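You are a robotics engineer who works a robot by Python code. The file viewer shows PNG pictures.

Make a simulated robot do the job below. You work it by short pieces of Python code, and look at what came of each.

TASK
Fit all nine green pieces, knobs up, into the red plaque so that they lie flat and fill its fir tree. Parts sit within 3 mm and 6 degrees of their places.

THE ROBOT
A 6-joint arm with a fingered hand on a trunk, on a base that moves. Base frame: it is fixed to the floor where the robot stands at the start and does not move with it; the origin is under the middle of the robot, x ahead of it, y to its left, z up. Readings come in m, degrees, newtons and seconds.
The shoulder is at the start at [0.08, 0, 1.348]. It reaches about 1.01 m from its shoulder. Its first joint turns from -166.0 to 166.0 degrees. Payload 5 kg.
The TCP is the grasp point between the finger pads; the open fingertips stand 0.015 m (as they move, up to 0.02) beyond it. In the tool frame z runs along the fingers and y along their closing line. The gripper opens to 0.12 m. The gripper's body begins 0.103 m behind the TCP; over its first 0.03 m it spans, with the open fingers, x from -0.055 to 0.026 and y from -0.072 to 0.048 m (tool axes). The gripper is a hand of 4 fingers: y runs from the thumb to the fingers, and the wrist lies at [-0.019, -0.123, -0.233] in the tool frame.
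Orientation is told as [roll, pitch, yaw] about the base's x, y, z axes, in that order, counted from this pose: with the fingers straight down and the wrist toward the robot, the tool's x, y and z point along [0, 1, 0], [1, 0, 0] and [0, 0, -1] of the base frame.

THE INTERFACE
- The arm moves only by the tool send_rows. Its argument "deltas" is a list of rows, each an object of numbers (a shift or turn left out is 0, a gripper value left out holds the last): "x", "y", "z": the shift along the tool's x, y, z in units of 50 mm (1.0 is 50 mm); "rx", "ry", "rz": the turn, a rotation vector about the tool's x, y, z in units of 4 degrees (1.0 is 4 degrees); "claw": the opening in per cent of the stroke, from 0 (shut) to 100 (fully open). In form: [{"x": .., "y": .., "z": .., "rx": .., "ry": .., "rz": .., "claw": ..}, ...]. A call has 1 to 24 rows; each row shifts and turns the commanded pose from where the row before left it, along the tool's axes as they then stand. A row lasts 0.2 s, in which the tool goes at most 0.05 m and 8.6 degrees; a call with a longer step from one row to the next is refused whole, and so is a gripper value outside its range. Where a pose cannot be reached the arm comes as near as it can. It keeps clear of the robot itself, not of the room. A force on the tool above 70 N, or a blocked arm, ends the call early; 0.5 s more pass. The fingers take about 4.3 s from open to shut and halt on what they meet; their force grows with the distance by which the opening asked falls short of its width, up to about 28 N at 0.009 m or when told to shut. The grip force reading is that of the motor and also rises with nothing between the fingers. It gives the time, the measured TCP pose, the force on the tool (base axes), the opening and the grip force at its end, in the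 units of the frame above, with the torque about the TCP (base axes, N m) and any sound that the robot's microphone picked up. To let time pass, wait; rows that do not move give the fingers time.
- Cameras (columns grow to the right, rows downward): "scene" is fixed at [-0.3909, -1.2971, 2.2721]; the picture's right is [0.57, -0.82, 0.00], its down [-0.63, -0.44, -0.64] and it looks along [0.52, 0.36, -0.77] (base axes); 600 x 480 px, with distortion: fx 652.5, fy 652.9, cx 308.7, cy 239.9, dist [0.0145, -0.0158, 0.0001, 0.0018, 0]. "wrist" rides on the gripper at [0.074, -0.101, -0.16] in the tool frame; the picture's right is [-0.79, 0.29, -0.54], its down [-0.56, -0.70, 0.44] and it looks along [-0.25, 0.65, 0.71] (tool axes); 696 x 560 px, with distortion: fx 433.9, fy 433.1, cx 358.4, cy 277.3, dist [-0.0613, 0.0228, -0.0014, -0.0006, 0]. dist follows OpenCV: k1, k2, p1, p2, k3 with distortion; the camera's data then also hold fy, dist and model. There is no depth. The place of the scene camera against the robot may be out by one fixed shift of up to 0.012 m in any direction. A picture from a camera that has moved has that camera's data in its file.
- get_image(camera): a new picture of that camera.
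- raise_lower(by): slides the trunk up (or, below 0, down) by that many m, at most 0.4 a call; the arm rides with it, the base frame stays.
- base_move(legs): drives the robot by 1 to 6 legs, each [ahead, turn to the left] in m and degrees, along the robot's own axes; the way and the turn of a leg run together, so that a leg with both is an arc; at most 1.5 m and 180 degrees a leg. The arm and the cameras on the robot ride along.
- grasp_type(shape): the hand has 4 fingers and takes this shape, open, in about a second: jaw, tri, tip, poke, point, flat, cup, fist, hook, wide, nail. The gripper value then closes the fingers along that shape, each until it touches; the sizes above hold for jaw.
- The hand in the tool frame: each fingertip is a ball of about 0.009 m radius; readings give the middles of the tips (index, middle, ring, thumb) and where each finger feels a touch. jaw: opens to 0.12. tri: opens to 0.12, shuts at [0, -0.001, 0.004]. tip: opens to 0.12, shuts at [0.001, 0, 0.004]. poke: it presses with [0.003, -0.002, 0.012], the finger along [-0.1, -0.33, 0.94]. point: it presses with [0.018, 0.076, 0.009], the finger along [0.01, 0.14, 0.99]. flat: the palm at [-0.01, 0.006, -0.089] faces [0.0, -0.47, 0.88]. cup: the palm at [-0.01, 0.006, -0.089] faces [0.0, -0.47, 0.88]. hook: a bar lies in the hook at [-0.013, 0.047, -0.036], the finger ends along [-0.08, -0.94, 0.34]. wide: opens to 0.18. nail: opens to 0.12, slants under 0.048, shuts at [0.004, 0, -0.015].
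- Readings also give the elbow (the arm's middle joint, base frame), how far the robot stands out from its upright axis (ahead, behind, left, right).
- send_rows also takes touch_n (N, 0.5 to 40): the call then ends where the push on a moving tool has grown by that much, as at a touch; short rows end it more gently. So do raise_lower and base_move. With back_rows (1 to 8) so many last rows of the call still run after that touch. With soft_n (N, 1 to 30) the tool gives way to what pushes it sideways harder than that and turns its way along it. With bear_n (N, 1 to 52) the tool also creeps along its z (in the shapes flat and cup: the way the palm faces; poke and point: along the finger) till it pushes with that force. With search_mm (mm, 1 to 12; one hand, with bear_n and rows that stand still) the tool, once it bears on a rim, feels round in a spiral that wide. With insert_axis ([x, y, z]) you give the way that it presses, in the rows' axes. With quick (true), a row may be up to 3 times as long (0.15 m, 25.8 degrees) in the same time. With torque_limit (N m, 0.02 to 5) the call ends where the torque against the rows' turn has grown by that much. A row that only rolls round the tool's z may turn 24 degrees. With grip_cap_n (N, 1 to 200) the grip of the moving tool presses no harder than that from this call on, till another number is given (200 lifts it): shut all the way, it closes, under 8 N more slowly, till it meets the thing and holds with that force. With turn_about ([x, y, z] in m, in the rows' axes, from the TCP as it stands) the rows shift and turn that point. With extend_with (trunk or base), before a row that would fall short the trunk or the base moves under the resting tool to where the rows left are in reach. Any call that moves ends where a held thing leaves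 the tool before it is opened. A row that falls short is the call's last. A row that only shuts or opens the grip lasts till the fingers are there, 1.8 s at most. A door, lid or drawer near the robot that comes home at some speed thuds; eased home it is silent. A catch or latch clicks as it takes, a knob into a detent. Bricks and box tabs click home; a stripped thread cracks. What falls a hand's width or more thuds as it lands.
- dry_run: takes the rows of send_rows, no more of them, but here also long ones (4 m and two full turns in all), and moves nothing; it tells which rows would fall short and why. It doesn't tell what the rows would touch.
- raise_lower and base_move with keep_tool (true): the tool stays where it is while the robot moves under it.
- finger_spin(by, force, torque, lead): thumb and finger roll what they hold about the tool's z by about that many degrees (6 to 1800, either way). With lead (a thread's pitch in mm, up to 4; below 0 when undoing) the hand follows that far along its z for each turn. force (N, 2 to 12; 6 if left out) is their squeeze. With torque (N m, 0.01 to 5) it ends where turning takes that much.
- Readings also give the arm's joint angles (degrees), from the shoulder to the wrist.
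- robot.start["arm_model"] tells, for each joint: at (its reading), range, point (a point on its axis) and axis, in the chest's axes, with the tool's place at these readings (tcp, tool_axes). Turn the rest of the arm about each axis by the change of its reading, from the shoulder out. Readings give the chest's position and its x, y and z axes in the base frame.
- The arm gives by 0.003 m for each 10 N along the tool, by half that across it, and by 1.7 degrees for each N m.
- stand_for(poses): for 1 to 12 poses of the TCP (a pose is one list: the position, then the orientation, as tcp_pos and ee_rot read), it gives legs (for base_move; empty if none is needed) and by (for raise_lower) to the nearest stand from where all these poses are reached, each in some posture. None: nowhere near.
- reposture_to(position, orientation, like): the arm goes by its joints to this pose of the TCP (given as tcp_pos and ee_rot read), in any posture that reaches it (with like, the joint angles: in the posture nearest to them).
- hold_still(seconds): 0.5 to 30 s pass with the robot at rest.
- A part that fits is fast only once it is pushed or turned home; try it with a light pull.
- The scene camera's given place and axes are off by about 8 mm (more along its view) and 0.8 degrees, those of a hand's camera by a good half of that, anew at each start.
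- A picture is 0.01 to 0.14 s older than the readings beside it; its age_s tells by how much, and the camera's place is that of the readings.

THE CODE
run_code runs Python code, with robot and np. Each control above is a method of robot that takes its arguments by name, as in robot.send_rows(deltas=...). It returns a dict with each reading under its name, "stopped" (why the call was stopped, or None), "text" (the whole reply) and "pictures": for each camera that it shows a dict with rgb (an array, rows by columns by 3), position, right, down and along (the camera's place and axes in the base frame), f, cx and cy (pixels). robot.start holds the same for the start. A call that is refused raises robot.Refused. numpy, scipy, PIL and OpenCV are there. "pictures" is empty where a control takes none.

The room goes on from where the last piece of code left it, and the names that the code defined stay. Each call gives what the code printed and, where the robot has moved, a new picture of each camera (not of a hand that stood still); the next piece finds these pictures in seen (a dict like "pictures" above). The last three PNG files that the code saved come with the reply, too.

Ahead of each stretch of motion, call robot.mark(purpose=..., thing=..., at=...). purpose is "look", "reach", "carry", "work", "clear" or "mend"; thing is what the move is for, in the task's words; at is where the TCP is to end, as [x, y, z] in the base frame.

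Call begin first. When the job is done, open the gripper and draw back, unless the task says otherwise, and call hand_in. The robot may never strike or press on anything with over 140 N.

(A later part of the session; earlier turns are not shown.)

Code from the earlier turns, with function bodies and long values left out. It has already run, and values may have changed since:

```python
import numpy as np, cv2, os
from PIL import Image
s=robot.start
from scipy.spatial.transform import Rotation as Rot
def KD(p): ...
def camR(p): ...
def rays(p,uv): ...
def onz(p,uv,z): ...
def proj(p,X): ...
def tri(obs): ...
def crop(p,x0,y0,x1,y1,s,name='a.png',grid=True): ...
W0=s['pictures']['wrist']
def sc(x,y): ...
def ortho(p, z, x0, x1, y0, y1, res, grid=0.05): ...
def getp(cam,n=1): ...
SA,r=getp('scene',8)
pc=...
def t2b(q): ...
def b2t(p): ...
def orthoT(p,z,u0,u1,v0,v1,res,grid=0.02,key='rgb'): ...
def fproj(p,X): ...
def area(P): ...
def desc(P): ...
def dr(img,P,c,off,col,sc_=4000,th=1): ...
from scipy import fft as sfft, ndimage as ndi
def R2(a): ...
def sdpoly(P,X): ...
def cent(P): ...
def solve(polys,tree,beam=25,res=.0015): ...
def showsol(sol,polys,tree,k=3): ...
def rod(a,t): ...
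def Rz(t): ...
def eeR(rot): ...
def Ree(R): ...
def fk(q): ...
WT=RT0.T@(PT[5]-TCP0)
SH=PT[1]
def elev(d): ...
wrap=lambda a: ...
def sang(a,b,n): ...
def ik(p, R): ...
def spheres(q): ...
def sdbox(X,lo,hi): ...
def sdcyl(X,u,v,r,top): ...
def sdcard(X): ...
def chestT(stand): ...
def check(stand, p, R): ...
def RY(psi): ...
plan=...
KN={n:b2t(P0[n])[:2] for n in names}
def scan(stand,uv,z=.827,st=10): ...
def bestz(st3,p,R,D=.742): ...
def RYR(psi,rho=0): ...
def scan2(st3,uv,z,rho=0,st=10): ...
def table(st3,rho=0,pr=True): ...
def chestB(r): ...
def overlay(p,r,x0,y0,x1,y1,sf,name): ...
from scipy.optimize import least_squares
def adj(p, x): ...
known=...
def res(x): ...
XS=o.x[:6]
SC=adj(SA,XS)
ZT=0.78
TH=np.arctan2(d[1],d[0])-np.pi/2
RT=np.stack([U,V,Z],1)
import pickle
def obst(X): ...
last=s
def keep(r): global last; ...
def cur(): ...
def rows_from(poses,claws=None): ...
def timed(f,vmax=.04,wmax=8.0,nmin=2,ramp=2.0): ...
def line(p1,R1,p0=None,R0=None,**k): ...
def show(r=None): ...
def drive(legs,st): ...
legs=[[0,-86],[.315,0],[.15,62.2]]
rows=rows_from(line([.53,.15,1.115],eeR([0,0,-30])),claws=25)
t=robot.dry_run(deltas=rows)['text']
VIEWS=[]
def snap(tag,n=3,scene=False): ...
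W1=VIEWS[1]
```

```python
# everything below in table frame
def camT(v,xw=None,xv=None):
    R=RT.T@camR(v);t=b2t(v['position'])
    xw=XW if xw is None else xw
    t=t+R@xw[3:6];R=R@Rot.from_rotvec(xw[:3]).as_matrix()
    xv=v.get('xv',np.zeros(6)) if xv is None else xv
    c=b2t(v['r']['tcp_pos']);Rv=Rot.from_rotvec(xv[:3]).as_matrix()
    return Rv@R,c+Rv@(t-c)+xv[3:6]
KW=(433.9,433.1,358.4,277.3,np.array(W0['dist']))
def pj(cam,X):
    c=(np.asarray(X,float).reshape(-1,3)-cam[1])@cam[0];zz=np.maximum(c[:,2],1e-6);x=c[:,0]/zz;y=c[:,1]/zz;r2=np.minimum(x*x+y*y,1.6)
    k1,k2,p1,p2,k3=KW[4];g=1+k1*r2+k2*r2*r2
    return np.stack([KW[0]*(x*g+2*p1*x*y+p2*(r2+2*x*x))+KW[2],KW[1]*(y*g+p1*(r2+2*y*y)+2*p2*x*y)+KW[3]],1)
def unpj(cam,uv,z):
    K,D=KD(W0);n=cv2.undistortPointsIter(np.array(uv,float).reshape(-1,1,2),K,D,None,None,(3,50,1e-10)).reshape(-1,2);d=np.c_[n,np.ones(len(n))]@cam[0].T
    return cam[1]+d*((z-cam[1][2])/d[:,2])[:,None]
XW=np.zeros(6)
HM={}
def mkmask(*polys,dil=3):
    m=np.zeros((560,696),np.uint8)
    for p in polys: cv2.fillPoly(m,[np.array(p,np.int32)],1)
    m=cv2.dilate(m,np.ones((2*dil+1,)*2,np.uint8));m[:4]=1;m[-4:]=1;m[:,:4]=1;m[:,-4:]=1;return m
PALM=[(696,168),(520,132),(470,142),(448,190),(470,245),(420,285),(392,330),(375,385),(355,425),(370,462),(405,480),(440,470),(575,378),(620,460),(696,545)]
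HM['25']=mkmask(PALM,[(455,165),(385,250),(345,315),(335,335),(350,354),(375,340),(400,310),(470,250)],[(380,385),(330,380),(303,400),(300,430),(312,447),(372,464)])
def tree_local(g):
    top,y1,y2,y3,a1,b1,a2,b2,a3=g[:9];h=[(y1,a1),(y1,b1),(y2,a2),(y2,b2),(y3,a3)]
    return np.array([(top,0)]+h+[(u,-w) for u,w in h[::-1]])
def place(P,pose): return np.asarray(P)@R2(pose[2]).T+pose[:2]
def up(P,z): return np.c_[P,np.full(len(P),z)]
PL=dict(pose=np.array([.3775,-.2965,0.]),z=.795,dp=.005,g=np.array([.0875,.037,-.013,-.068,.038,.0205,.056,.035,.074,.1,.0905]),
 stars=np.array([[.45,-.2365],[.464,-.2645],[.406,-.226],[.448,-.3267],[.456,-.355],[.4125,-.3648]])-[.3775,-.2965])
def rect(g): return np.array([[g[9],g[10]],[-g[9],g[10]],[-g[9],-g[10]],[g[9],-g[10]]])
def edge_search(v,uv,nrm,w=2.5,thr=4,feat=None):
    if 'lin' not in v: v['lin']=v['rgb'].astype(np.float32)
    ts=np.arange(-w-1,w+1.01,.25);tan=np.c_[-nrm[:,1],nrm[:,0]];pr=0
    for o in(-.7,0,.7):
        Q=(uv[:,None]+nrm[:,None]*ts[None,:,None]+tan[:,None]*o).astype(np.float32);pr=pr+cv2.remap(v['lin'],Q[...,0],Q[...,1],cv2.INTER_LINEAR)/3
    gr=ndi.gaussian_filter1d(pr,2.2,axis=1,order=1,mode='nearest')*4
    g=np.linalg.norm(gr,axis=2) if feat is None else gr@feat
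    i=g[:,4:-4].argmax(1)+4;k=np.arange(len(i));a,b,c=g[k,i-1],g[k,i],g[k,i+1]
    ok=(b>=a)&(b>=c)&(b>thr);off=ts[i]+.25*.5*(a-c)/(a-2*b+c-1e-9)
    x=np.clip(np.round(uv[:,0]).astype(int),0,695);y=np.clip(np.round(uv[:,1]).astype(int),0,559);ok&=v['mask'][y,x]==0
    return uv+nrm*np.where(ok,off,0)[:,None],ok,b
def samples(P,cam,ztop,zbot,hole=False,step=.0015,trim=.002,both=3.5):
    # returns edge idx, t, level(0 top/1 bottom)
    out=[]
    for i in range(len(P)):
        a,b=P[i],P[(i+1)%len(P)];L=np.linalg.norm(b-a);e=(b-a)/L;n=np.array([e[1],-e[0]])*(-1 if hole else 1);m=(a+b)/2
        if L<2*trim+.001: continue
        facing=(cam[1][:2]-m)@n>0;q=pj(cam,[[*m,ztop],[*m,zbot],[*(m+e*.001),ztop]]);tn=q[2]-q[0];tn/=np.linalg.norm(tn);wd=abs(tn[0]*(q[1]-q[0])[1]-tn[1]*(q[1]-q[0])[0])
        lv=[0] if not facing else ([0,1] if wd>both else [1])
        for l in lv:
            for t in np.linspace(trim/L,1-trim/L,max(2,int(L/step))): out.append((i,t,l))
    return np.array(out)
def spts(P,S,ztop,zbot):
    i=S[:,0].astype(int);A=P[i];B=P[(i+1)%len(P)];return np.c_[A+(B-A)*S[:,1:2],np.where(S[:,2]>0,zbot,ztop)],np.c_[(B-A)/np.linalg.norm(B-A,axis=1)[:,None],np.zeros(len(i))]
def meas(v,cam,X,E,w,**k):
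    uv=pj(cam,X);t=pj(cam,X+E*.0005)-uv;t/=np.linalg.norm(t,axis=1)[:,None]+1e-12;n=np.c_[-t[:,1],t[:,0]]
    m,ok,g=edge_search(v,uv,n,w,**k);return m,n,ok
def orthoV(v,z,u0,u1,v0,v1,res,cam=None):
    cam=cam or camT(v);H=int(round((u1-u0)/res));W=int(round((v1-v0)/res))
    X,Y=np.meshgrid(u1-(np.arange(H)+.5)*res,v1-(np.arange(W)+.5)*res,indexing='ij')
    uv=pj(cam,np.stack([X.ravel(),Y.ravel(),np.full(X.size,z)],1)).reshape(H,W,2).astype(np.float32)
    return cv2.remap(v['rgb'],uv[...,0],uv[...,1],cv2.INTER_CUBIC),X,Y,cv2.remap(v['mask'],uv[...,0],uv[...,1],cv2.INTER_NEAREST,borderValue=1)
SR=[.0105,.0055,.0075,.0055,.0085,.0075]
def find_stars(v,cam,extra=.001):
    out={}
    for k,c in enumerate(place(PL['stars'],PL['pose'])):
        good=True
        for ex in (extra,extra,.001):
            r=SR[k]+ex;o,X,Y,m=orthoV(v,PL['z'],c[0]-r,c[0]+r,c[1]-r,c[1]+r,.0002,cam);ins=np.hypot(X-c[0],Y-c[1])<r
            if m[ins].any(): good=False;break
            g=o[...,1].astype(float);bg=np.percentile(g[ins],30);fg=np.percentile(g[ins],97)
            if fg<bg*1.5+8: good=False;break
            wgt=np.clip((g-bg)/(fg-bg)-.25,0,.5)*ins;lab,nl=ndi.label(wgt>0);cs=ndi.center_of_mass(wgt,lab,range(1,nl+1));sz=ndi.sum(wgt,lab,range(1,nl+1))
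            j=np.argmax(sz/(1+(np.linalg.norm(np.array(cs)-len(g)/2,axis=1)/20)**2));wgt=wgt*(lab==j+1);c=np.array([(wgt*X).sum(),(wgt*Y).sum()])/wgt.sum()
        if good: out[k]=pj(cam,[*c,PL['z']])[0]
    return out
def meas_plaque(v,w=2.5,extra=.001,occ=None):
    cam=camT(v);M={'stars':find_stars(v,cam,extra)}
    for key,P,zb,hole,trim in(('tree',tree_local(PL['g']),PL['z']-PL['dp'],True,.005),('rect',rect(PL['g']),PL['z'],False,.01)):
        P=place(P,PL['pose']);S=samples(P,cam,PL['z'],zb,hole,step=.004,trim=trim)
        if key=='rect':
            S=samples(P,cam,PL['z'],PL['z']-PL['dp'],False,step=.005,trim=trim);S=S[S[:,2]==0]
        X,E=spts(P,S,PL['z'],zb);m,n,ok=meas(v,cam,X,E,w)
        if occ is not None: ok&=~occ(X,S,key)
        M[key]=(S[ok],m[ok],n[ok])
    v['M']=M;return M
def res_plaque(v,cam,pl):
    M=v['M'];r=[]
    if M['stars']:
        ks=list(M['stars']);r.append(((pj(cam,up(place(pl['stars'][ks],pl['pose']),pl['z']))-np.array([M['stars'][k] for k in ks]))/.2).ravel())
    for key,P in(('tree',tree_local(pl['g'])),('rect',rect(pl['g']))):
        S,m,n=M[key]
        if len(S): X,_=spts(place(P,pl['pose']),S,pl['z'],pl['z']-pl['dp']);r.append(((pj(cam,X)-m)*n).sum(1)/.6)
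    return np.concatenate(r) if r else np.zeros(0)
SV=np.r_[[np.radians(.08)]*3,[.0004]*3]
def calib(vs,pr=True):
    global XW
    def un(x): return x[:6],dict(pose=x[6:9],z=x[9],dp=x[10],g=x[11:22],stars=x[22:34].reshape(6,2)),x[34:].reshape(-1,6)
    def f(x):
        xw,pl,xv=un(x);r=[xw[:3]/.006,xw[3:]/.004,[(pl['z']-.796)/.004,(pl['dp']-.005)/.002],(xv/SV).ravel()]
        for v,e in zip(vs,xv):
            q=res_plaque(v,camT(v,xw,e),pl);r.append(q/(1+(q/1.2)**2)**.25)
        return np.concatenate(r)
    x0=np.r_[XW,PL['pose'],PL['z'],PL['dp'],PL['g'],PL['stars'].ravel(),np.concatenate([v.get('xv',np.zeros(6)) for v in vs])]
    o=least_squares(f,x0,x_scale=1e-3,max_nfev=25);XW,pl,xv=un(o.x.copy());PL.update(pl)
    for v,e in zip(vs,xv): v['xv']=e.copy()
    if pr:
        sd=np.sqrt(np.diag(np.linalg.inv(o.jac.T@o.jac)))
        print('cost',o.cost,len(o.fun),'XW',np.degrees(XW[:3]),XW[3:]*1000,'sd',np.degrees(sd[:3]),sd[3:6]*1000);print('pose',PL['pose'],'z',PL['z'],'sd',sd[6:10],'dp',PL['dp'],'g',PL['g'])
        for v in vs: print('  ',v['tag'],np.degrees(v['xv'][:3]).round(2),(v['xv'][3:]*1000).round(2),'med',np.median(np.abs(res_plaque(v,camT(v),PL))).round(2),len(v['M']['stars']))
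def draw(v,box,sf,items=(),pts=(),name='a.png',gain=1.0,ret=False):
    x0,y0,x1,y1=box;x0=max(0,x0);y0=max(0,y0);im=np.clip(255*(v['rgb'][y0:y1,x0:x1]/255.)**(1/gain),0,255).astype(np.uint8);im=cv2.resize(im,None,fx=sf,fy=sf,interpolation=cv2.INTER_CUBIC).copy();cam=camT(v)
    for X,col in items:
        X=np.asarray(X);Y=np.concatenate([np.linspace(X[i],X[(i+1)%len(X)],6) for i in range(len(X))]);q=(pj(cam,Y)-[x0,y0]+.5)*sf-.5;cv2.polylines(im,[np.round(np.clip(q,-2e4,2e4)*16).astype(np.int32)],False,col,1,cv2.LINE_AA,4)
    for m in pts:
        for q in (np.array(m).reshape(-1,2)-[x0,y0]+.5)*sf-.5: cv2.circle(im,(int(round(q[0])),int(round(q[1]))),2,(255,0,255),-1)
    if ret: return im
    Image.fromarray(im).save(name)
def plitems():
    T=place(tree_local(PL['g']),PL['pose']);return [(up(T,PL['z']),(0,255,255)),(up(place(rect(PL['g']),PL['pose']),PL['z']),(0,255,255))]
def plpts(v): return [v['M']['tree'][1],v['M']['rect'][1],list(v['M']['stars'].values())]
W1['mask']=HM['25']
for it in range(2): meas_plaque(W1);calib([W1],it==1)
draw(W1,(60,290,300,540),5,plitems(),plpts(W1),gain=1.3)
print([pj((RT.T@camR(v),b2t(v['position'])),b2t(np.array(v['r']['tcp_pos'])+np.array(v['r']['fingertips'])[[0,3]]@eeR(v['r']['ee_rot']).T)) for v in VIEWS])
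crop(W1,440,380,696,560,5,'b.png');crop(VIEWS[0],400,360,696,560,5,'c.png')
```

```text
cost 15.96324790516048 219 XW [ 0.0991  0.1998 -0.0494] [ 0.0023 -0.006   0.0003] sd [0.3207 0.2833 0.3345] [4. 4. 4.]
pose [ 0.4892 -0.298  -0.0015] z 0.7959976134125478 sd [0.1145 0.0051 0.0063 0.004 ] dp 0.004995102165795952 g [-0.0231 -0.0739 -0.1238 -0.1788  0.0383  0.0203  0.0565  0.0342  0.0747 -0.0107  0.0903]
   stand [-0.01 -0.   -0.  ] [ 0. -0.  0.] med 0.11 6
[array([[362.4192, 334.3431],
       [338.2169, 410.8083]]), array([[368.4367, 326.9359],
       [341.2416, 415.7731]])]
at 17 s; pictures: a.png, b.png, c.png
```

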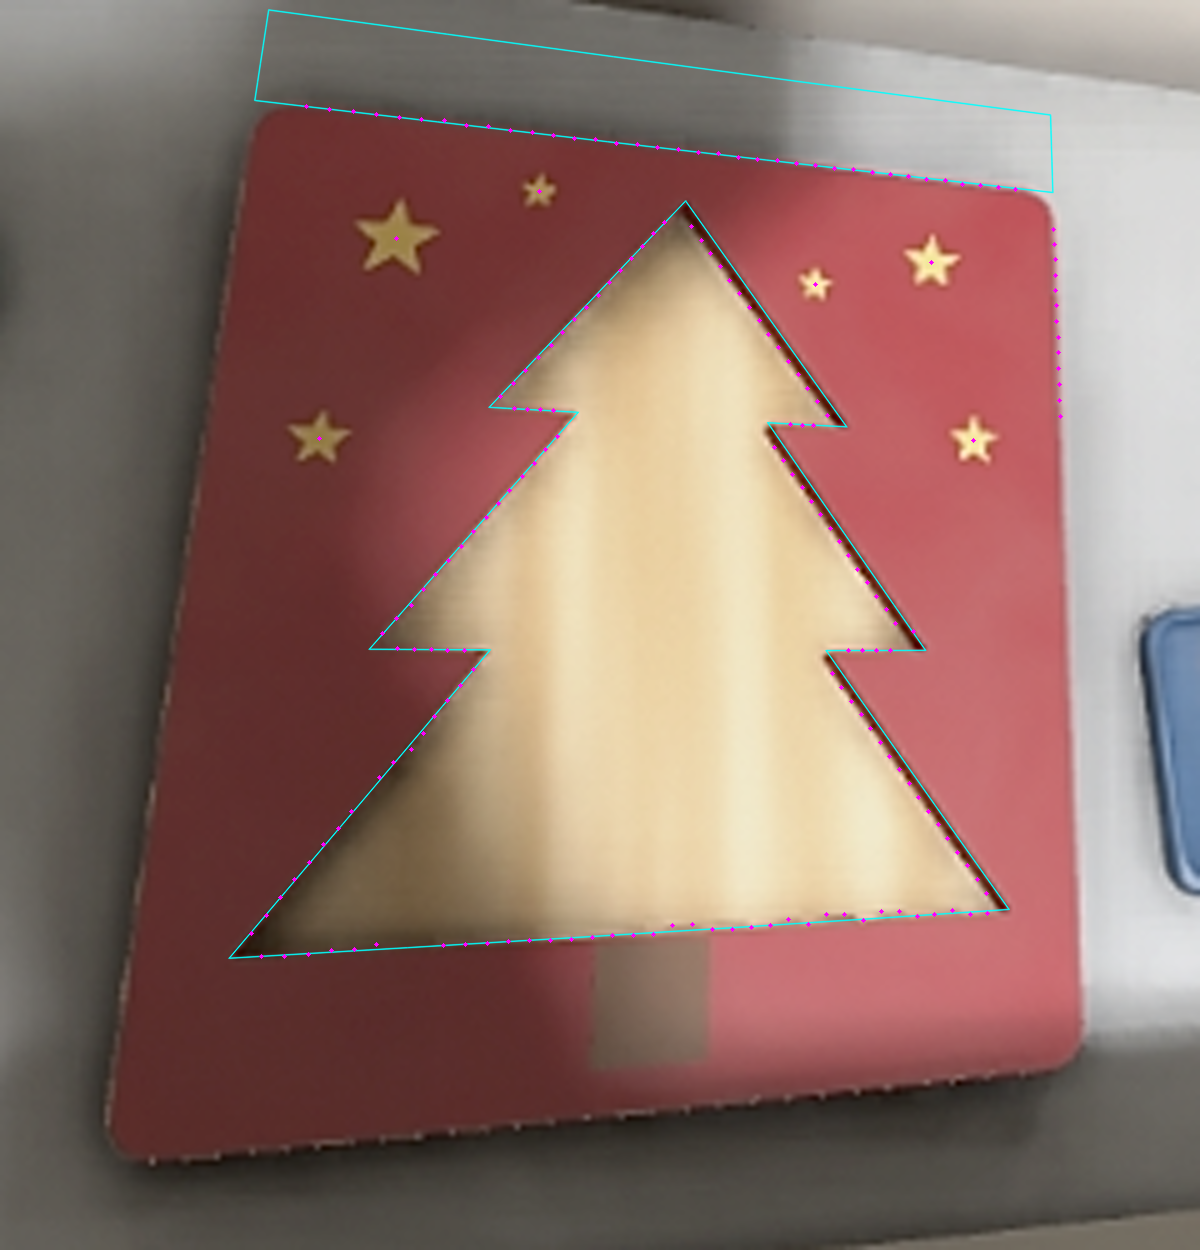

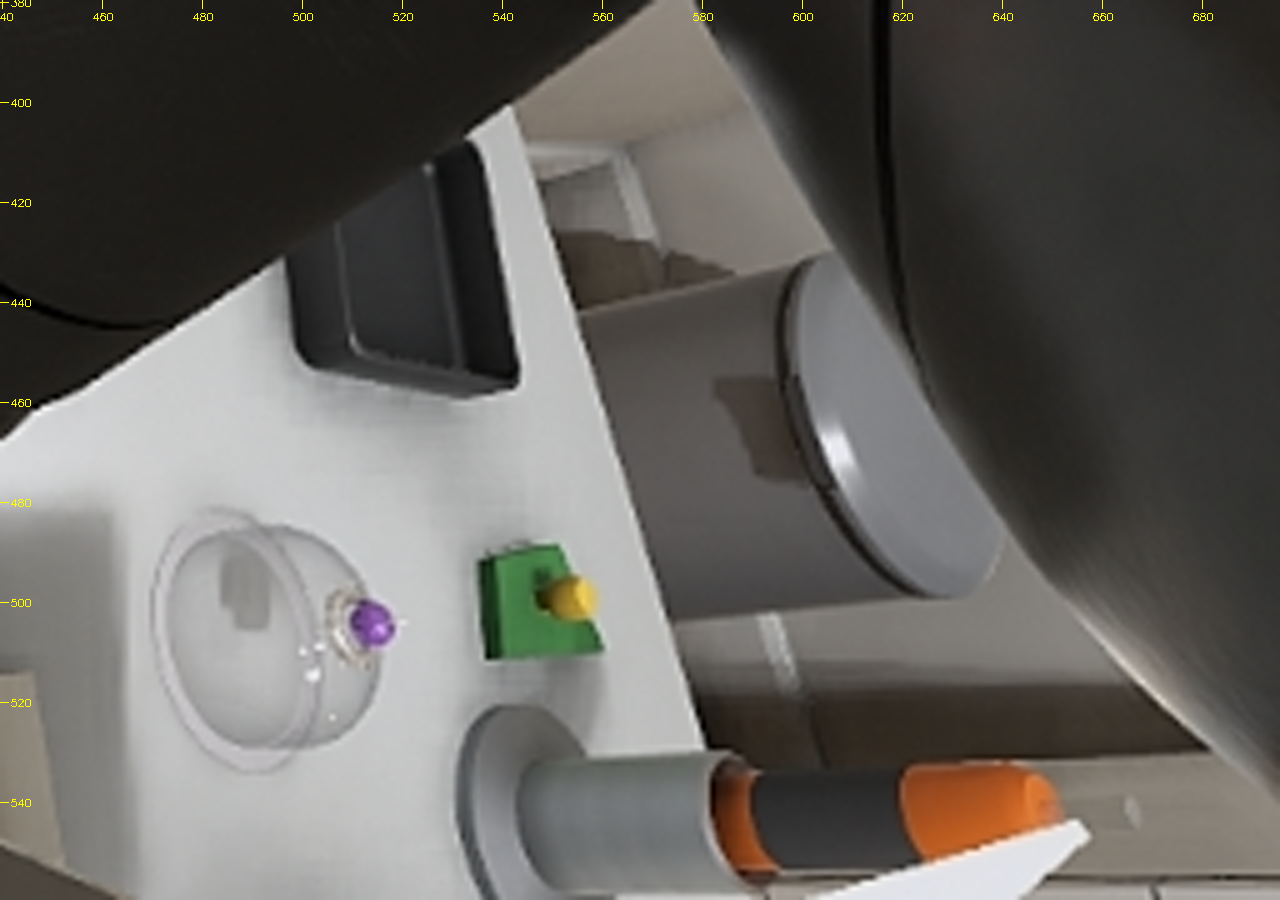

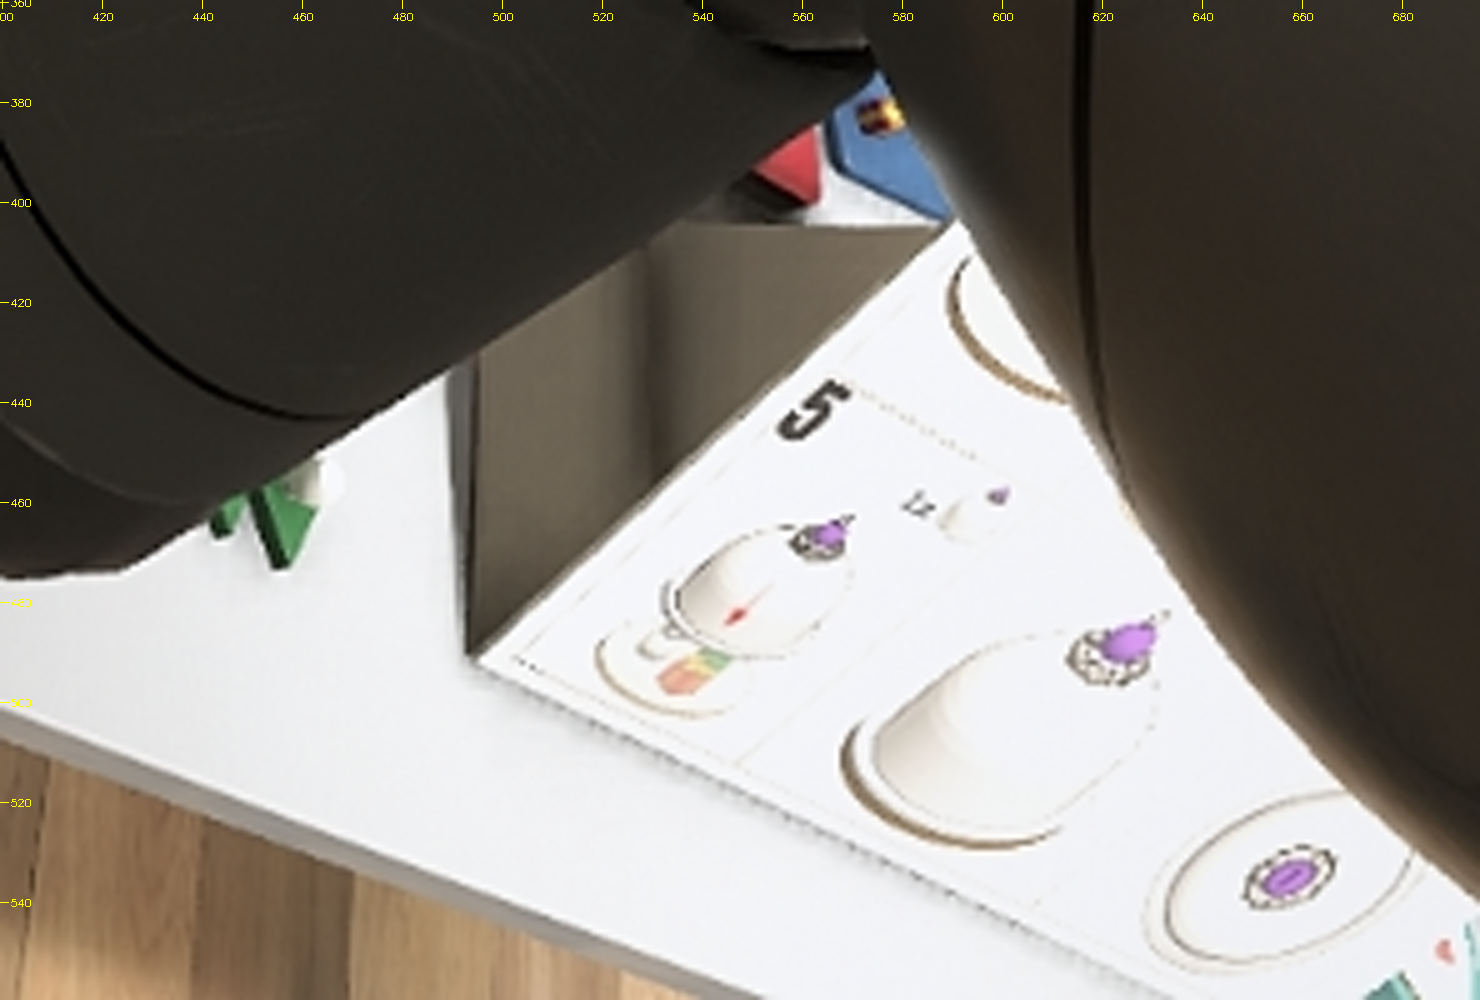

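```python
import inspect
PL=dict(pose=np.array([.3775,-.2965,0.]),z=.795,dp=.005,g=np.array([.0875,.037,-.013,-.068,.038,.0205,.056,.035,.074,.1,.0905]),
 stars=np.array([[.45,-.2365],[.464,-.2645],[.406,-.226],[.448,-.3267],[.456,-.355],[.4125,-.3648]])-[.3775,-.2965]);XW=np.zeros(6)
EXTRA=[]
def calib(vs,pr=True):
    global XW
    def un(x): return x[:6],dict(pose=x[6:9],z=x[9],dp=x[10],g=x[11:22],stars=x[22:34].reshape(6,2)),x[34:].reshape(-1,6)
    def f(x):
        xw,pl,xv=un(x);r=[xw[:3]/.006,xw[3:]/.004,[(pl['z']-.796)/.006,(pl['dp']-.005)/.002,(pl['g'][9]-.1)/.0005],(xv/SV).ravel()]
        for v,e in zip(vs,xv):
            q=res_plaque(v,camT(v,xw,e),pl);r.append(q/(1+(q/1.2)**2)**.25)
        for fn in EXTRA: r.append(fn(xw,pl))
        return np.concatenate(r)
    x0=np.r_[XW,PL['pose'],PL['z'],PL['dp'],PL['g'],PL['stars'].ravel(),np.concatenate([v.get('xv',np.zeros(6)) for v in vs])]
    o=least_squares(f,x0,x_scale=1e-3,max_nfev=25);XW,pl,xv=un(o.x.copy());PL.update(pl)
    for v,e in zip(vs,xv): v['xv']=e.copy()
    if pr:
        sd=np.sqrt(np.diag(np.linalg.inv(o.jac.T@o.jac)))
        print('cost',o.cost,len(o.fun),'XW',np.degrees(XW[:3]),XW[3:]*1000,'sd',np.degrees(sd[:3]),sd[3:6]*1000);print('pose',PL['pose'],'z',PL['z'],'sd',sd[6:10],'dp',PL['dp'],'g',PL['g'])
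        for v in vs: print('  ',v['tag'],np.degrees(v['xv'][:3]).round(2),(v['xv'][3:]*1000).round(2),'med',np.median(np.abs(res_plaque(v,camT(v),PL))).round(2),len(v['M']['stars']))
for it in range(2): meas_plaque(W1);calib([W1],it==1)
def asP(v):
    R,t=camT(v);R=RT@R;return dict(v,position=t2b(t),right=R[:,0],down=R[:,1],along=R[:,2])
sst=np.array([(303.6,179.3),(312.2,183),(290.1,182.6),(318.6,197.9),(325.4,202.2),(315.4,209.8)])
pairs1=dict(cardTR=(sc(727,548),(656,544.5)),dome=(sc(848,820),(513.7,504)),yel=(sc(958,1005),(555.5,498.7)),pen=(sc(863,905),(646.5,541)),cardback=(sc(778,765),(446,514.5)))
def cal_scene():
    global XS,SC
    w=asP(W1)
    def f(x):
        a=adj(SA,x);r=[x[:3]/.009,x[3:]/.008,((fproj(a,t2b(up(place(PL['stars'],PL['pose']),PL['z'])))-sst)/.3).ravel()]
        for X,uv in known: r.append((fproj(a,X)[0]-uv)/2.5)
        for m,n in pairs1.values():
            X,_=tri([(a,m),(w,n)]);r+=[(fproj(a,X)[0]-m)/.6,(fproj(w,X)[0]-n)/1.]
        return np.concatenate(r)
    o=least_squares(f,XS);XS=o.x;SC=adj(SA,XS);print(o.cost,np.degrees(XS[:3]),XS[3:])
    for k,(m,n) in pairs1.items(): X,e=tri([(SC,m),(w,n)]);print(k,b2t(X),e)
    zc=tri([(SC,pairs1['cardTR'][0]),(w,pairs1['cardTR'][1])])[0][2];print('cardTL',b2t(onz(SC,sc(425,133),zc)))
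    print('table',b2t(onz(SC,[sc(87,317),sc(655,88),sc(1385,908),sc(713,1312)],ZT)),'skirt',b2t(onz(SC,[(381,393),(404,421.5),(424,450),(447,479)],0))[:,0])
cal_scene()
```

```text
cost 19.032591884488273 246 XW [0.2211 0.2544 0.0088] [ 0.0056 -0.0085 -0.0044] sd [0.2844 0.2788 0.3245] [4. 4. 4.]
pose [ 0.38   -0.2983 -0.0012] z 0.7959822932475443 sd [0.0058 0.0051 0.0063 0.006 ] dp 0.004938874751590659 g [ 0.0876  0.0366 -0.0133 -0.0684  0.0383  0.0203  0.0566  0.0342  0.0746  0.1     0.0906]
   stand [-0.01 -0.01 -0.  ] [ 0. -0.  0.] med 0.11 6
3.937751277548819 [-0.3674  0.6526  0.0488] [-0.0005  0.0049  0.0011]
cardTR [ 0.1998 -0.637   1.0473] [array([ 0., -0.]), array([0., 0.])]
dome [ 0.2384 -0.7239  0.832 ] [array([-0.,  0.]), array([ 0. , -0.1])]
yel [ 0.232  -0.8611  0.8055] [array([-0.2,  0.1]), array([ 0. , -0.3])]
pen [ 0.173  -0.8336  0.9394] [array([ 0.1, -0. ]), array([0. , 0.1])]
cardback [ 0.2391 -0.6378  0.7856] [array([-0.2,  0.1]), array([ 0.1, -0.5])]
cardTL [[ 0.213  -0.218   1.0473]]
table [[ 0.0039  0.0051  0.78  ]
 [ 0.5199  0.0044  0.78  ]
 [ 0.5217 -0.9384  0.78  ]
 [ 0.0033 -0.9417  0.78  ]] skirt [0.5236 0.529  0.5249 0.5288]
at 17 s; pictures: none, as the robot has not moved
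```

```python
ZT=.783
CARD=np.array([[.058,.775],[.253,.775],[.253,.79],[.216,.89],[.216,1.048],[.208,1.048]]);CARDV=[-.639,-.214];WALL=.537
def sdcard(X):
    d=np.stack([sdpoly(CARD,np.c_[X[:,0]+.031*(-.218-X[:,1]),X[:,2]]),np.maximum(X[:,1]-CARDV[1],CARDV[0]-X[:,1])],1);return np.linalg.norm(np.maximum(d,0),axis=1)+np.minimum(d.max(1),0)
PEN=[.173,-.833]
def obst(X):
    return dict(card=sdcard(X),wall=WALL-X[:,0],pen=np.minimum(sdcyl(X,*PEN,.019,ZT+.08),sdcyl(X,*PEN,.014,ZT+.162)),music=np.minimum(sdcyl(X,.39,-.642,.062,ZT+.055),sdcyl(X,.39,-.642,.033,ZT+.105)),dome=sdcyl(X,.238,-.725,.036,ZT+.065),tray=sdcyl(X,.345,-.828,.06,ZT+.03))
for n,uv in pc.items(): KN[n]=b2t(onz(SC,uv,ZT+.006))[0,:2]
def standnow():
    c=b2t(last['chest position']);return (c[0],c[1],last['robot x, y, heading'][2]-np.degrees(TH),c[2])
ST=standnow();print(ST)
def table2(h,rho=0,ns=None,pr=True):
    res={}
    if pr:print('h',h,'rho',rho);print('psi   ',' '.join('%3d'%(p/10) for p in range(-180,180,10)))
    def sc_(uv,z):
        out=[]
        for psi in range(-180,180,10):
            q,d,k,jm=check((*ST[:3],h),np.array([*uv,z]),RYR(psi,rho));out.append(d if jm>3 and q[3]>np.radians(25) else -1)
        return np.array(out)
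    for n in ns or plan:
        a=sc_(KN[n],ZT+.022);b=sc_(plan[n][1],ZT+.03)
        if pr:
            for lab,x in(('pi',a),('pu',b)):print(n[:3],lab,' '.join('%3d'%(d*1000) if d>-1 else '  .' for d in x))
        m=np.minimum(a,np.roll(b,-int(round(plan[n][0]/10))));res[n]=(int(m.max()*1000),-180+10*int(m.argmax()))
    return res
for h in(1.537,1.50): print(table2(h))
for rho in(-20,-10,10,20):
    for h in(1.537,1.50): print(rho,h,table2(h,rho,pr=False))
```

```text
(np.float64(-0.199619847418786), np.float64(-0.45917588825032585), np.float64(1.72573585653668), np.float64(1.5372))
h 1.537 rho 0
psi    -18 -17 -16 -15 -14 -13 -12 -11 -10  -9  -8  -7  -6  -5  -4  -3  -2  -1   0   1   2   3   4   5   6   7   8   9  10  11  12  13  14  15  16  17
cya pi   .   .   .   .   .   .   .   .   .   .   .   .   .   .  32  20   7  -4 -21 -33 -36 -38 -32 -29 -22 -12   0  18   .   .   .   .   .   .   .   .
cya pu   .   .   .   .   .   .   .   .   .   .   .  20   2 -10 -17 -22 -26 -28 -28 -28 -23 -23 -16 -11  -2  11  29  46   .   .   .   .   .   .   .   .
whi pi   .   .   .   .   .   .   .   .   .   .   3   6  -5 -15 -20 -24 -27 -28 -27 -23 -19 -14  -3   3   7   .   .   .   .   .   .   .   .   .   .   .
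whi pu   .   .   .   .   .   .   .   .   .   .  11  -3 -15 -23 -27 -31 -34 -34 -34 -34 -29 -30 -24 -21 -14  -4   7  24  51   .   .   .   .   .   .   .
pin pi   .   .   .   .   .   .   .   .   .   .   .   .   .   .   .   .   .   .   .   .   .   .   .   .   .   .   .   .   .   .   .   .   .   .   .   .
pin pu   .   .   .   .   .   .   .   .   .   .  16  -1 -13 -22 -26 -32 -33 -34 -34 -34 -32 -30 -26 -23 -15  -6   4  21  46   .   .   .   .   .   .   .
ora pi -15  -9   0   9   2   3  10  23  39  52  52  51  46  36  27  18  10   6   4   7   3   0  -6  -6   0   9  16   .   .   .   .   .   0  -7 -14 -17
ora pu   .   .   .   .   .   .   .  36  13  -1 -14 -24 -29 -33 -38 -39 -35 -33 -34 -38 -39 -33 -35 -30 -24 -20 -13  -2  11  27  51   .   .   .   .   .
blu pi   .   .   .   .   .   .   .   .   .   .   .   .  17  10   5   1  -1   .   .   .   .   .   .   .   .   .   .   .   .   .   .   .   .   .   .   .
blu pu   .   .   .   .   8  10  11  -2 -13 -22 -28 -33 -38 -44 -48 -43 -39 -38 -40 -45 -42 -39 -40 -44 -39 -30 -24 -16 -10   0  12  24  25  22   .   .
yel pi   .   .   . -19 -15 -10 -11 -10 -15 -18 -24 -31 -32 -28 -27 -26 -25 -20 -12  -3   4  11   .   .   .   .   .   .   .   .   .   .   .   .   .   .
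yel pu   .   .   .   .   .   .  13   7  -7 -18 -26 -31 -37 -36 -45 -42 -39 -39 -38 -43 -44 -40 -40 -43 -40 -30 -24 -16 -10   0  13  27  24   .   .   .
red pi   .   .   .   .   .   .   .   .   .   .   .   .   .   .   .   .   2  -9 -13 -14 -11  -7   0  11  18   .   .   .   .   .   .   .   .   .   .   .
red pu   .   .   .   .   .   .   .   .   5  -6 -14 -16 -20 -25 -27 -41 -40 -41 -38 -42 -45 -41 -41 -42 -41 -30 -24 -16  -9   1  17  28   .   .   .   .
cre pi -19   1  23  46  43   .   .   .  13  11  14  11   8   1   0   4  10  17  26  29  34  37  38  35  30  23  18  13   5 -11 -26 -39 -40 -21 -20 -36
cre pu   .   .   .   .   .   .   .   .   .   8  -7 -19 -27 -31 -37 -38 -38 -39 -36 -37 -39 -33 -35 -30 -25 -21 -13  -2  11  28  55   .   .   .   .   .
pur pi   .   .   .   .   .   .   .   .   .   .  42  37  35  35  37  41  46  54  59  53  45  38  29  17   4 -14 -32 -51 -40 -38 -39 -39 -34 -12   2  23
pur pu   .   .   .   .   .   .   .   .  19   1 -12 -22 -29 -32 -38 -38 -36 -37 -34 -37 -39 -33 -35 -30 -25 -21 -14  -3  10  26  50   .   .   .   .   .
{'cyan': (-1000, -180), 'white': (3, 50), 'pink': (-1000, -180), 'orange': (10, -120), 'blue': (10, -60), 'yellow': (-10, -110), 'red': (-9, -10), 'cream': (8, -20), 'purple': (50, -10)}
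h 1.5 rho 0
psi    -18 -17 -16 -15 -14 -13 -12 -11 -10  -9  -8  -7  -6  -5  -4  -3  -2  -1   0   1   2   3   4   5   6   7   8   9  10  11  12  13  14  15  16  17
cya pi   .   .   .   .   .   .   .   .   .   .   .   .  41  30  23  14   3  -7 -23 -34 -38 -46 -40 -38 -38 -31 -22  -9   6  34   .   .   .   .   .   .
cya pu   .   .   .   .   .   .   .   .   .   .  11  -6 -19 -25 -32 -32 -37 -39 -39 -37 -36 -37 -32 -29 -24 -14  -1  10  27   .   .   .   .   .   .   .
whi pi   .   .   .   .   .   .   .   . -34 -16  -6 -17 -28 -33 -37 -35 -40 -42 -40 -33 -37 -31 -26 -16  -3  13  20   .   .   .   .   .   .   .   .   .
whi pu   .   .   .   .   .   .   .   .  19   2 -10 -22 -30 -33 -38 -36 -41 -42 -42 -40 -36 -40 -36 -35 -32 -25 -16  -5   6  24   .   .   .   .   .   .
pin pi   .   .   .   .   .   .   .   .   .   .   .   .   .   .   .   .   .   .   .   .   .   .   .   .   .   .   .   .   .   .   .   .   .   .   .   .
pin pu   .   .   .   .   .   .   .   .  24   7  -8 -19 -28 -34 -37 -39 -41 -42 -42 -42 -36 -40 -34 -37 -32 -26 -18  -8   5  21   .   .   .   .   .   .
ora pi -15  -9   0   9   2   3  10  23  39  52  52  51  46  36  27  18  10   6   4   7   3   0  -6  -6   0   9  16  21  21   .   .   .   0  -7 -14 -17
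ora pu   .   .   .   .   .  22  18   2 -10 -21 -30 -35 -35 -41 -42 -42 -37 -35 -36 -41 -44 -37 -42 -41 -36 -33 -31 -24 -15  -2   6  20  27   .   .   .
blu pi   .   .   .   .   .   .   .   .   .   . -11  10   0  -5 -11 -11  -2  -2  -1   .   .   .   .   .   .   .   .   .   .   .   .   .   .   .   .   .
blu pu  19   .   .   8   5  -2 -13 -22 -29 -33 -35 -39 -43 -42 -49 -43 -38 -38 -40 -45 -42 -39 -41 -44 -41 -41 -38 -33 -27 -23 -14  -5   3   9  16  19
yel pi   .   . -20 -19 -15 -10 -11 -10 -15 -18 -24 -32 -32 -28 -27 -26 -25 -20 -12  -3   4  11  15   .   .   .   .   .   .   .   .   .   .   .   .   .
yel pu  18   .   .   .   7   8  -4 -15 -23 -29 -35 -39 -42 -35 -46 -42 -39 -39 -38 -43 -44 -40 -40 -43 -42 -41 -38 -33 -27 -22 -13  -3   6  14  18  18
red pi   .   .   .   .   .   .   .   .   .   .   .   .   .   .  17  -5 -18 -27 -30 -30 -28 -27 -21 -15  -4  12  31   .   .   .   .   .   .   .   .   .
red pu   .   .   .   .   .   8  10  -4 -14 -23 -24 -21 -23 -27 -27 -41 -40 -41 -38 -42 -45 -41 -41 -42 -42 -40 -37 -32 -26 -21 -11   0  12  19  17   .
cre pi -19   1   .   .   .   .   .   .   .   .   .   .   8   1   0   4  10  17  26  29  34  37  38  35  30  23  18  13   4 -12 -27 -40 -39 -20 -20 -36
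cre pu   .   .   .   .   .   .   .  19   0 -13 -24 -31 -34 -39 -42 -41 -37 -38 -36 -39 -43 -35 -42 -40 -34 -34 -31 -24 -14  -2   9  25   .   .   .   .
pur pi  17  34  53   .   .   .   .  48  47  48  42  37  35  35  37  41  46  54  59  53  45  38  29  17   3 -14 -33 -52 -40 -39 -40 -41 -38 -26 -13   0
pur pu   .   .   .   .   .   .  27   8  -6 -18 -28 -34 -35 -40 -43 -41 -36 -36 -35 -39 -44 -35 -42 -40 -34 -35 -31 -25 -15  -4   7  20  30   .   .   .
{'cyan': (6, 100), 'white': (-16, 50), 'pink': (-1000, -180), 'orange': (27, -100), 'blue': (5, -70), 'yellow': (-10, -130), 'red': (-15, 50), 'cream': (1, -170), 'purple': (30, 10)}
-20 1.537 {'cyan': (-1000, -180), 'white': (1, 90), 'pink': (-1000, -180), 'orange': (8, -90), 'blue': (-6, 0), 'yellow': (-1, -70), 'red': (-17, 20), 'cream': (0, 20), 'purple': (45, 20)}
-20 1.5 {'cyan': (0, 140), 'white': (-21, 90), 'pink': (-1000, -180), 'orange': (12, -80), 'blue': (-10, -40), 'yellow': (-7, -100), 'red': (-35, 60), 'cream': (18, 0), 'purple': (21, 30)}
-10 1.537 {'cyan': (-1000, -180), 'white': (9, 70), 'pink': (-1000, -180), 'orange': (25, -100), 'blue': (-3, -40), 'yellow': (4, -100), 'red': (-10, 10), 'cream': (24, -150), 'purple': (52, 10)}
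-10 1.5 {'cyan': (8, 120), 'white': (-15, 70), 'pink': (-1000, -180), 'orange': (26, -80), 'blue': (6, -60), 'yellow': (7, -130), 'red': (-14, 70), 'cream': (16, -20), 'purple': (29, 30)}
10 1.537 {'cyan': (-1000, -180), 'white': (-4, 30), 'pink': (-1000, -180), 'orange': (8, -150), 'blue': (2, -60), 'yellow': (-26, -130), 'red': (-15, -30), 'cream': (-5, -30), 'purple': (25, -40)}
10 1.5 {'cyan': (0, 80), 'white': (-23, 40), 'pink': (-1000, -180), 'orange': (14, -130), 'blue': (-14, -70), 'yellow': (-26, -130), 'red': (-32, 20), 'cream': (11, -180), 'purple': (26, -20)}
20 1.537 {'cyan': (-1000, -180), 'white': (-1000, -180), 'pink': (-1000, -180), 'orange': (13, -170), 'blue': (-32, -50), 'yellow': (-31, -110), 'red': (-26, -50), 'cream': (-9, -40), 'purple': (16, -60)}
20 1.5 {'cyan': (-1000, -180), 'white': (-30, 20), 'pink': (-1000, -180), 'orange': (7, -150), 'blue': (-22, -90), 'yellow': (-33, -90), 'red': (-34, -40), 'cream': (6, 160), 'purple': (19, -40)}
at 17 s; pictures: none, as the robot has not moved
```

```python
from scipy.optimize import minimize
from math import comb
def hbest(p,R,D=.742): return bestz(ST[:3],np.array(p),R,D)
def clr(p,psi,rho=0,h=None,D=.742):
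    R=RYR(psi,rho);h=h or hbest(p,R,D)
    if h is None: return -1,'reach',0,0
    q,d,k,jm=check((*ST[:3],h),np.array(p),R)
    if q is None: return -1,'reach',h,0
    return (d if jm>4 else -.5),k,round(float(h),3),round(float(jm))
def options(pk,pu,dpsi,rhos=(0,),top=6,step=4):
    out=[]
    for rho in rhos:
        for psi in range(-180,180,step):
            a=clr([*pk,ZT+.022],psi,rho)
            if a[0]<-.02: continue
            p2=(psi+dpsi+180)%360-180;b=clr([*pu,ZT+.029],p2,rho);out.append((round(1000*min(a[0],b[0])),rho,psi,round(p2),(round(1000*a[0]),)+a[1:],(round(1000*b[0]),)+b[1:]))
    out.sort(key=lambda x:-x[0])
    for o in out[:top]: print(o)
def curT():
    R=RT.T@eeR(last['ee_rot']);psi=np.degrees(np.arctan2(R[1,1],R[0,1]));M=RY(psi).T@R;return np.r_[b2t(last['tcp_pos']),psi,np.degrees(np.arctan2(M[0,2],M[0,0]))]
def bez(C,t):
    n=len(C)-1;return sum(comb(n,i)*t**i*(1-t)**(n-i)*np.asarray(C[i],float) for i in range(n+1))
def evalpath(C,h,held=False,n=28):
    out=[]
    for t in np.linspace(0,1,n):
        x=bez(C,t);R=RYR(x[3],x[4]);q,d,k,jm=check((*ST[:3],h),x[:3],R)
        c,Rc=chestT((*ST[:3],h));D=np.linalg.norm(x[:3]+R@WT-c-Rc@SH)
        if q is None: d,jm=.0,0
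        if held: d=min(d,min(v[0] for kk,v in obst(x[None,:3]-[0,0,.0]).items())-.035)
        out.append((d,jm,D,x[2],np.nan if q is None else np.degrees(q[6])))
    return np.array(out)
def planpath(a,b,h,held=False,up0=0,up1=0,want=.03,zmin=None,init=None,it=350):
    a=np.array(a,float);b=np.array(b,float);zmin=zmin or ZT+.075;ez=np.array([0,0,1,0,0])
    def mk(x):
        m=[a+(b-a)*f+np.r_[x[4*i:4*i+3],x[4*i+3]*300,0] for i,f in enumerate((1/3,2/3))]
        return [a]+([a+ez*up0] if up0 else [])+m+([b+ez*up1] if up1 else [])+[b]
    e0=evalpath([a,b],h,held,2);ts=np.linspace(0,1,20);w=np.minimum(want,np.minimum(e0[0,0]+ts*.15,e0[1,0]+(1-ts)*.15));Dm=max(.742,e0[:,2].max())
    def cost(x):
        C=mk(x);E=evalpath(C,h,held,20);X=np.array([bez(C,t) for t in ts]);dX=np.diff(X,axis=0)*[1,1,1,.003,.003]
        far=np.minimum(a[2]+3*np.linalg.norm(X[:,:2]-a[:2],axis=1),b[2]+3*np.linalg.norm(X[:,:2]-b[:2],axis=1))
        pen=np.maximum(w-E[:,0],0)**2+np.maximum(min(6,e0[:,1].min())-E[:,1],0)**2*1e-5+4*np.maximum(E[:,2]-Dm,0)**2+np.maximum(np.minimum(zmin,far)-E[:,3],0)**2
        return np.linalg.norm(dX,axis=1).sum()+3*(dX**2).sum()+1500*pen.sum()
    x0=min([np.array([du,0,dz,0]*2,float) for dz in(0,.06,.12,.2,.3,.45) for du in(0,.08)]+([np.array(init,float)] if init is not None else []),key=cost)
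    o=minimize(cost,x0,method='L-BFGS-B',options=dict(maxfun=it,eps=1e-4));C=mk(o.x);E=evalpath(C,h,held,60)
    print('path: clear %.0f mm, joint margin %.0f, Dmax %.4f, zmax %.3f, q7 jump %.0f'%(E[:,0].min()*1000,E[:,1].min(),E[:,2].max(),E[:,3].max(),np.abs(np.diff(E[:,4])).max()))
    return C,E
def poseB(x): return t2b(x[:3]),RT@RYR(x[3],x[4])
def pathrows(C,claw=None,**k):
    P=timed(lambda t:poseB(bez(C,t)),**k);P[0]=cur();return rows_from(P,claw)
def run(rows,**k):
    for i in range(0,len(rows),24):
        t=robot.dry_run(deltas=rows[i:i+24])['text']
        if 'would fall short' in t: print(t);raise RuntimeError('short')
        r=keep(robot.send_rows(deltas=rows[i:i+24],**k));show()
        if r['stopped']: print(r['text']);return r
    return r
options([.367,-.139],[.42,-.291],180)
A=curT();print(A)
C,E=planpath(A,[.367,-.139,ZT+.022+.035+.14,-80,0],1.537);print(np.array(C))
```

```text
(28, 0, -80, 100, (34, 'card', 1.44, 20), (28, 'wall', 1.505, 28))
(27, 0, -84, 96, (27, 'card', 1.428, 17), (36, 'wall', 1.516, 28))
(27, 0, 100, -80, (33, 'card', 1.52, 28), (27, 'card', 1.515, 28))
(27, 0, 104, -76, (33, 'card', 1.51, 28), (27, 'card', 1.525, 28))
(25, 0, 96, -84, (33, 'card', 1.53, 28), (25, 'wall', 1.505, 28))
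(25, 0, 108, -72, (33, 'card', 1.499, 28), (25, 'card', 1.535, 28))
[  0.326   -0.2931   1.1141 -28.2743   0.1   ]
path: clear 86 mm, joint margin 4, Dmax 0.7027, zmax 1.114, q7 jump 1
[[  0.326   -0.2931   1.1141 -28.2743   0.1   ]
 [  0.3417  -0.2354   1.0642 -47.7678   0.0667]
 [  0.3728  -0.1744   0.9932 -61.2372   0.0333]
 [  0.367   -0.139    0.98   -80.       0.    ]]
at 17 s; pictures: none, as the robot has not moved
```

```python
def mark(purpose,n,x): robot.mark(purpose=purpose,thing='green piece with the %s knob'%n,at=[round(float(a),4) for a in t2b(x[:3])])
mark('reach','cyan',[.367,-.139,ZT+.022])
run(pathrows(C));v=snap('cy_a');v['mask']=HM['25']
show(keep(robot.raise_lower(by=-.10)));v=snap('cy_b',scene=True);v['mask']=HM['25']
Image.fromarray(VIEWS[-2]['rgb']).save('a.png')
```

```text
t 18.8 stop None T [ 0.3667 -0.1384  0.9797] [  0.3  -0.1 -80.1] F [0.4, 0.3, 0.0] w 0.0297 g 0.1 q [-42.7, 38.1, 0.0, 53.8, -32.5, -111.2, 117.9] chest 1.5354
t 20.6 stop None T [ 0.3653 -0.1379  0.8803] [  0.2   0.  -80. ] F [-0.3, -0.5, 0.0] w 0.0297 g 0.2 q [-42.7, 38.2, 0.0, 53.7, -32.4, -111.4, 117.6] chest 1.4386
at 21 s; pictures: scene, wrist, a.png
```

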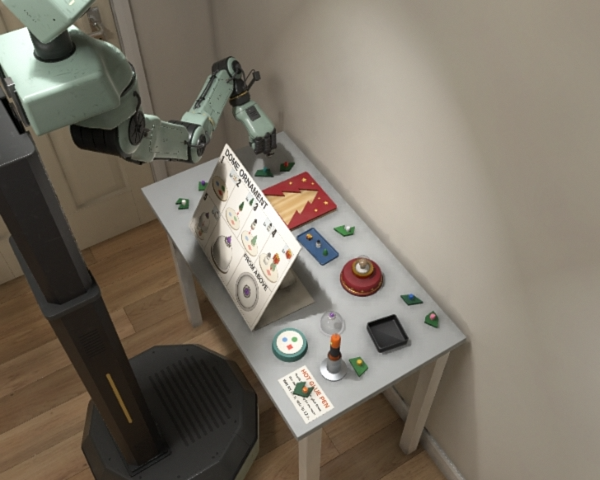

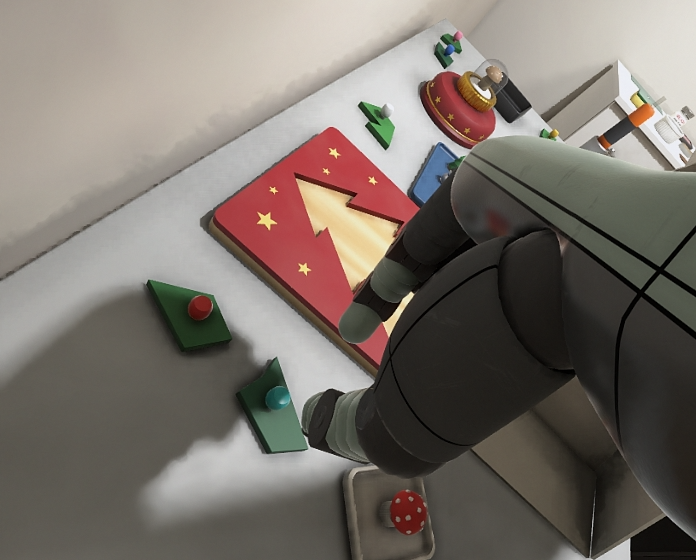

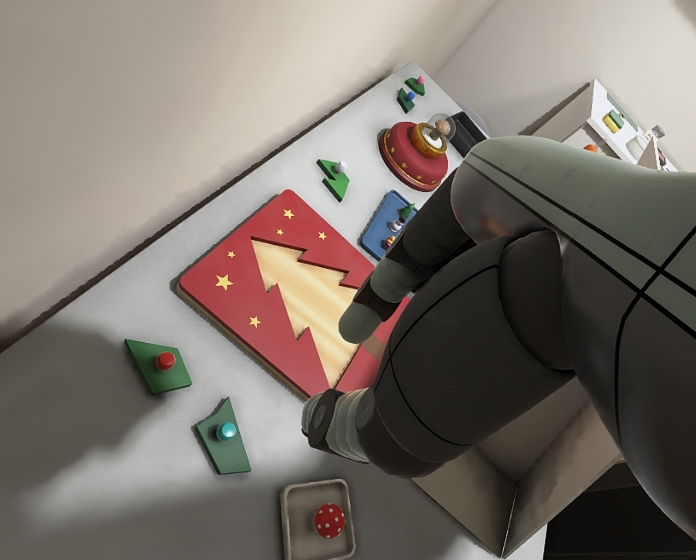

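```python
CV=VIEWS[1:4]
emp=(np.zeros((0,3)),np.zeros((0,2)),np.zeros((0,2)))
for v in CV[1:]: v['M']=dict(stars=find_stars(v,camT(v),.007),tree=emp,rect=emp);print(v['M']['stars'])
calib(CV)
for it in range(2):
    for v in CV: meas_plaque(v,w=2)
    calib(CV,it==1)
draw(CV[1],(160,180,400,420),5,plitems(),plpts(CV[1]),'a.png');draw(CV[2],(190,115,430,380),5,plitems(),plpts(CV[2]),'b.png')
crop(CV[2],130,260,400,470,5,'c.png')
```

```text
{0: array([223.4717, 281.5345]), 1: array([230.7892, 253.9651]), 2: array([254.2844, 321.1279]), 3: array([279.5499, 231.6273]), 4: array([288.0971, 213.3933]), 5: array([321.8132, 235.2823])}
{0: array([265.9171, 219.9304]), 1: array([273.0169, 189.6801]), 2: array([303.7917, 268.2204]), 3: array([325.8321, 170.8233]), 4: array([333.7564, 152.3483]), 5: array([372.1878, 180.1268])}
cost 23.778784176488045 282 XW [0.3118 0.3328 0.2952] [4.3237 4.2339 1.7278] sd [0.2133 0.1901 0.2691] [2.4115 2.0818 2.6734]
pose [ 0.3774 -0.303  -0.0055] z 0.7975502028140682 sd [0.0013 0.0015 0.0059 0.0036] dp 0.004954788620717663 g [ 0.0876  0.0368 -0.013  -0.0679  0.0382  0.0203  0.0564  0.0341  0.0743  0.1     0.0902]
   stand [-0.02 -0.01 -0.01] [ 0.04 -0.06  0.02] med 0.11 6
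   cy_a [ 0.02 -0.03  0.02] [ 0.21 -0.08 -0.07] med 0.26 6
   cy_b [-0.03  0.   -0.01] [-0.25  0.14  0.05] med 0.16 6
cost 87.86663985949566 607 XW [0.3892 0.321  0.3645] [4.2284 4.4327 1.8615] sd [0.1915 0.1714 0.2456] [2.3223 1.9082 2.6293]
pose [ 0.3782 -0.3027 -0.006 ] z 0.7981292952310172 sd [0.0011 0.0011 0.0058 0.0035] dp 0.005818264484000496 g [ 0.0873  0.037  -0.0128 -0.068   0.0383  0.0203  0.0562  0.034   0.0744  0.1     0.0899]
   stand [-0.01 -0.02 -0.02] [ 0.04 -0.06  0.05] med 0.17 6
   cy_a [ 0.04 -0.03  0.02] [ 0.17 -0.05 -0.15] med 0.13 6
   cy_b [-0.05  0.02 -0.  ] [-0.2   0.11  0.09] med 0.13 6
at 21 s; pictures: a.png, b.png, c.png
```

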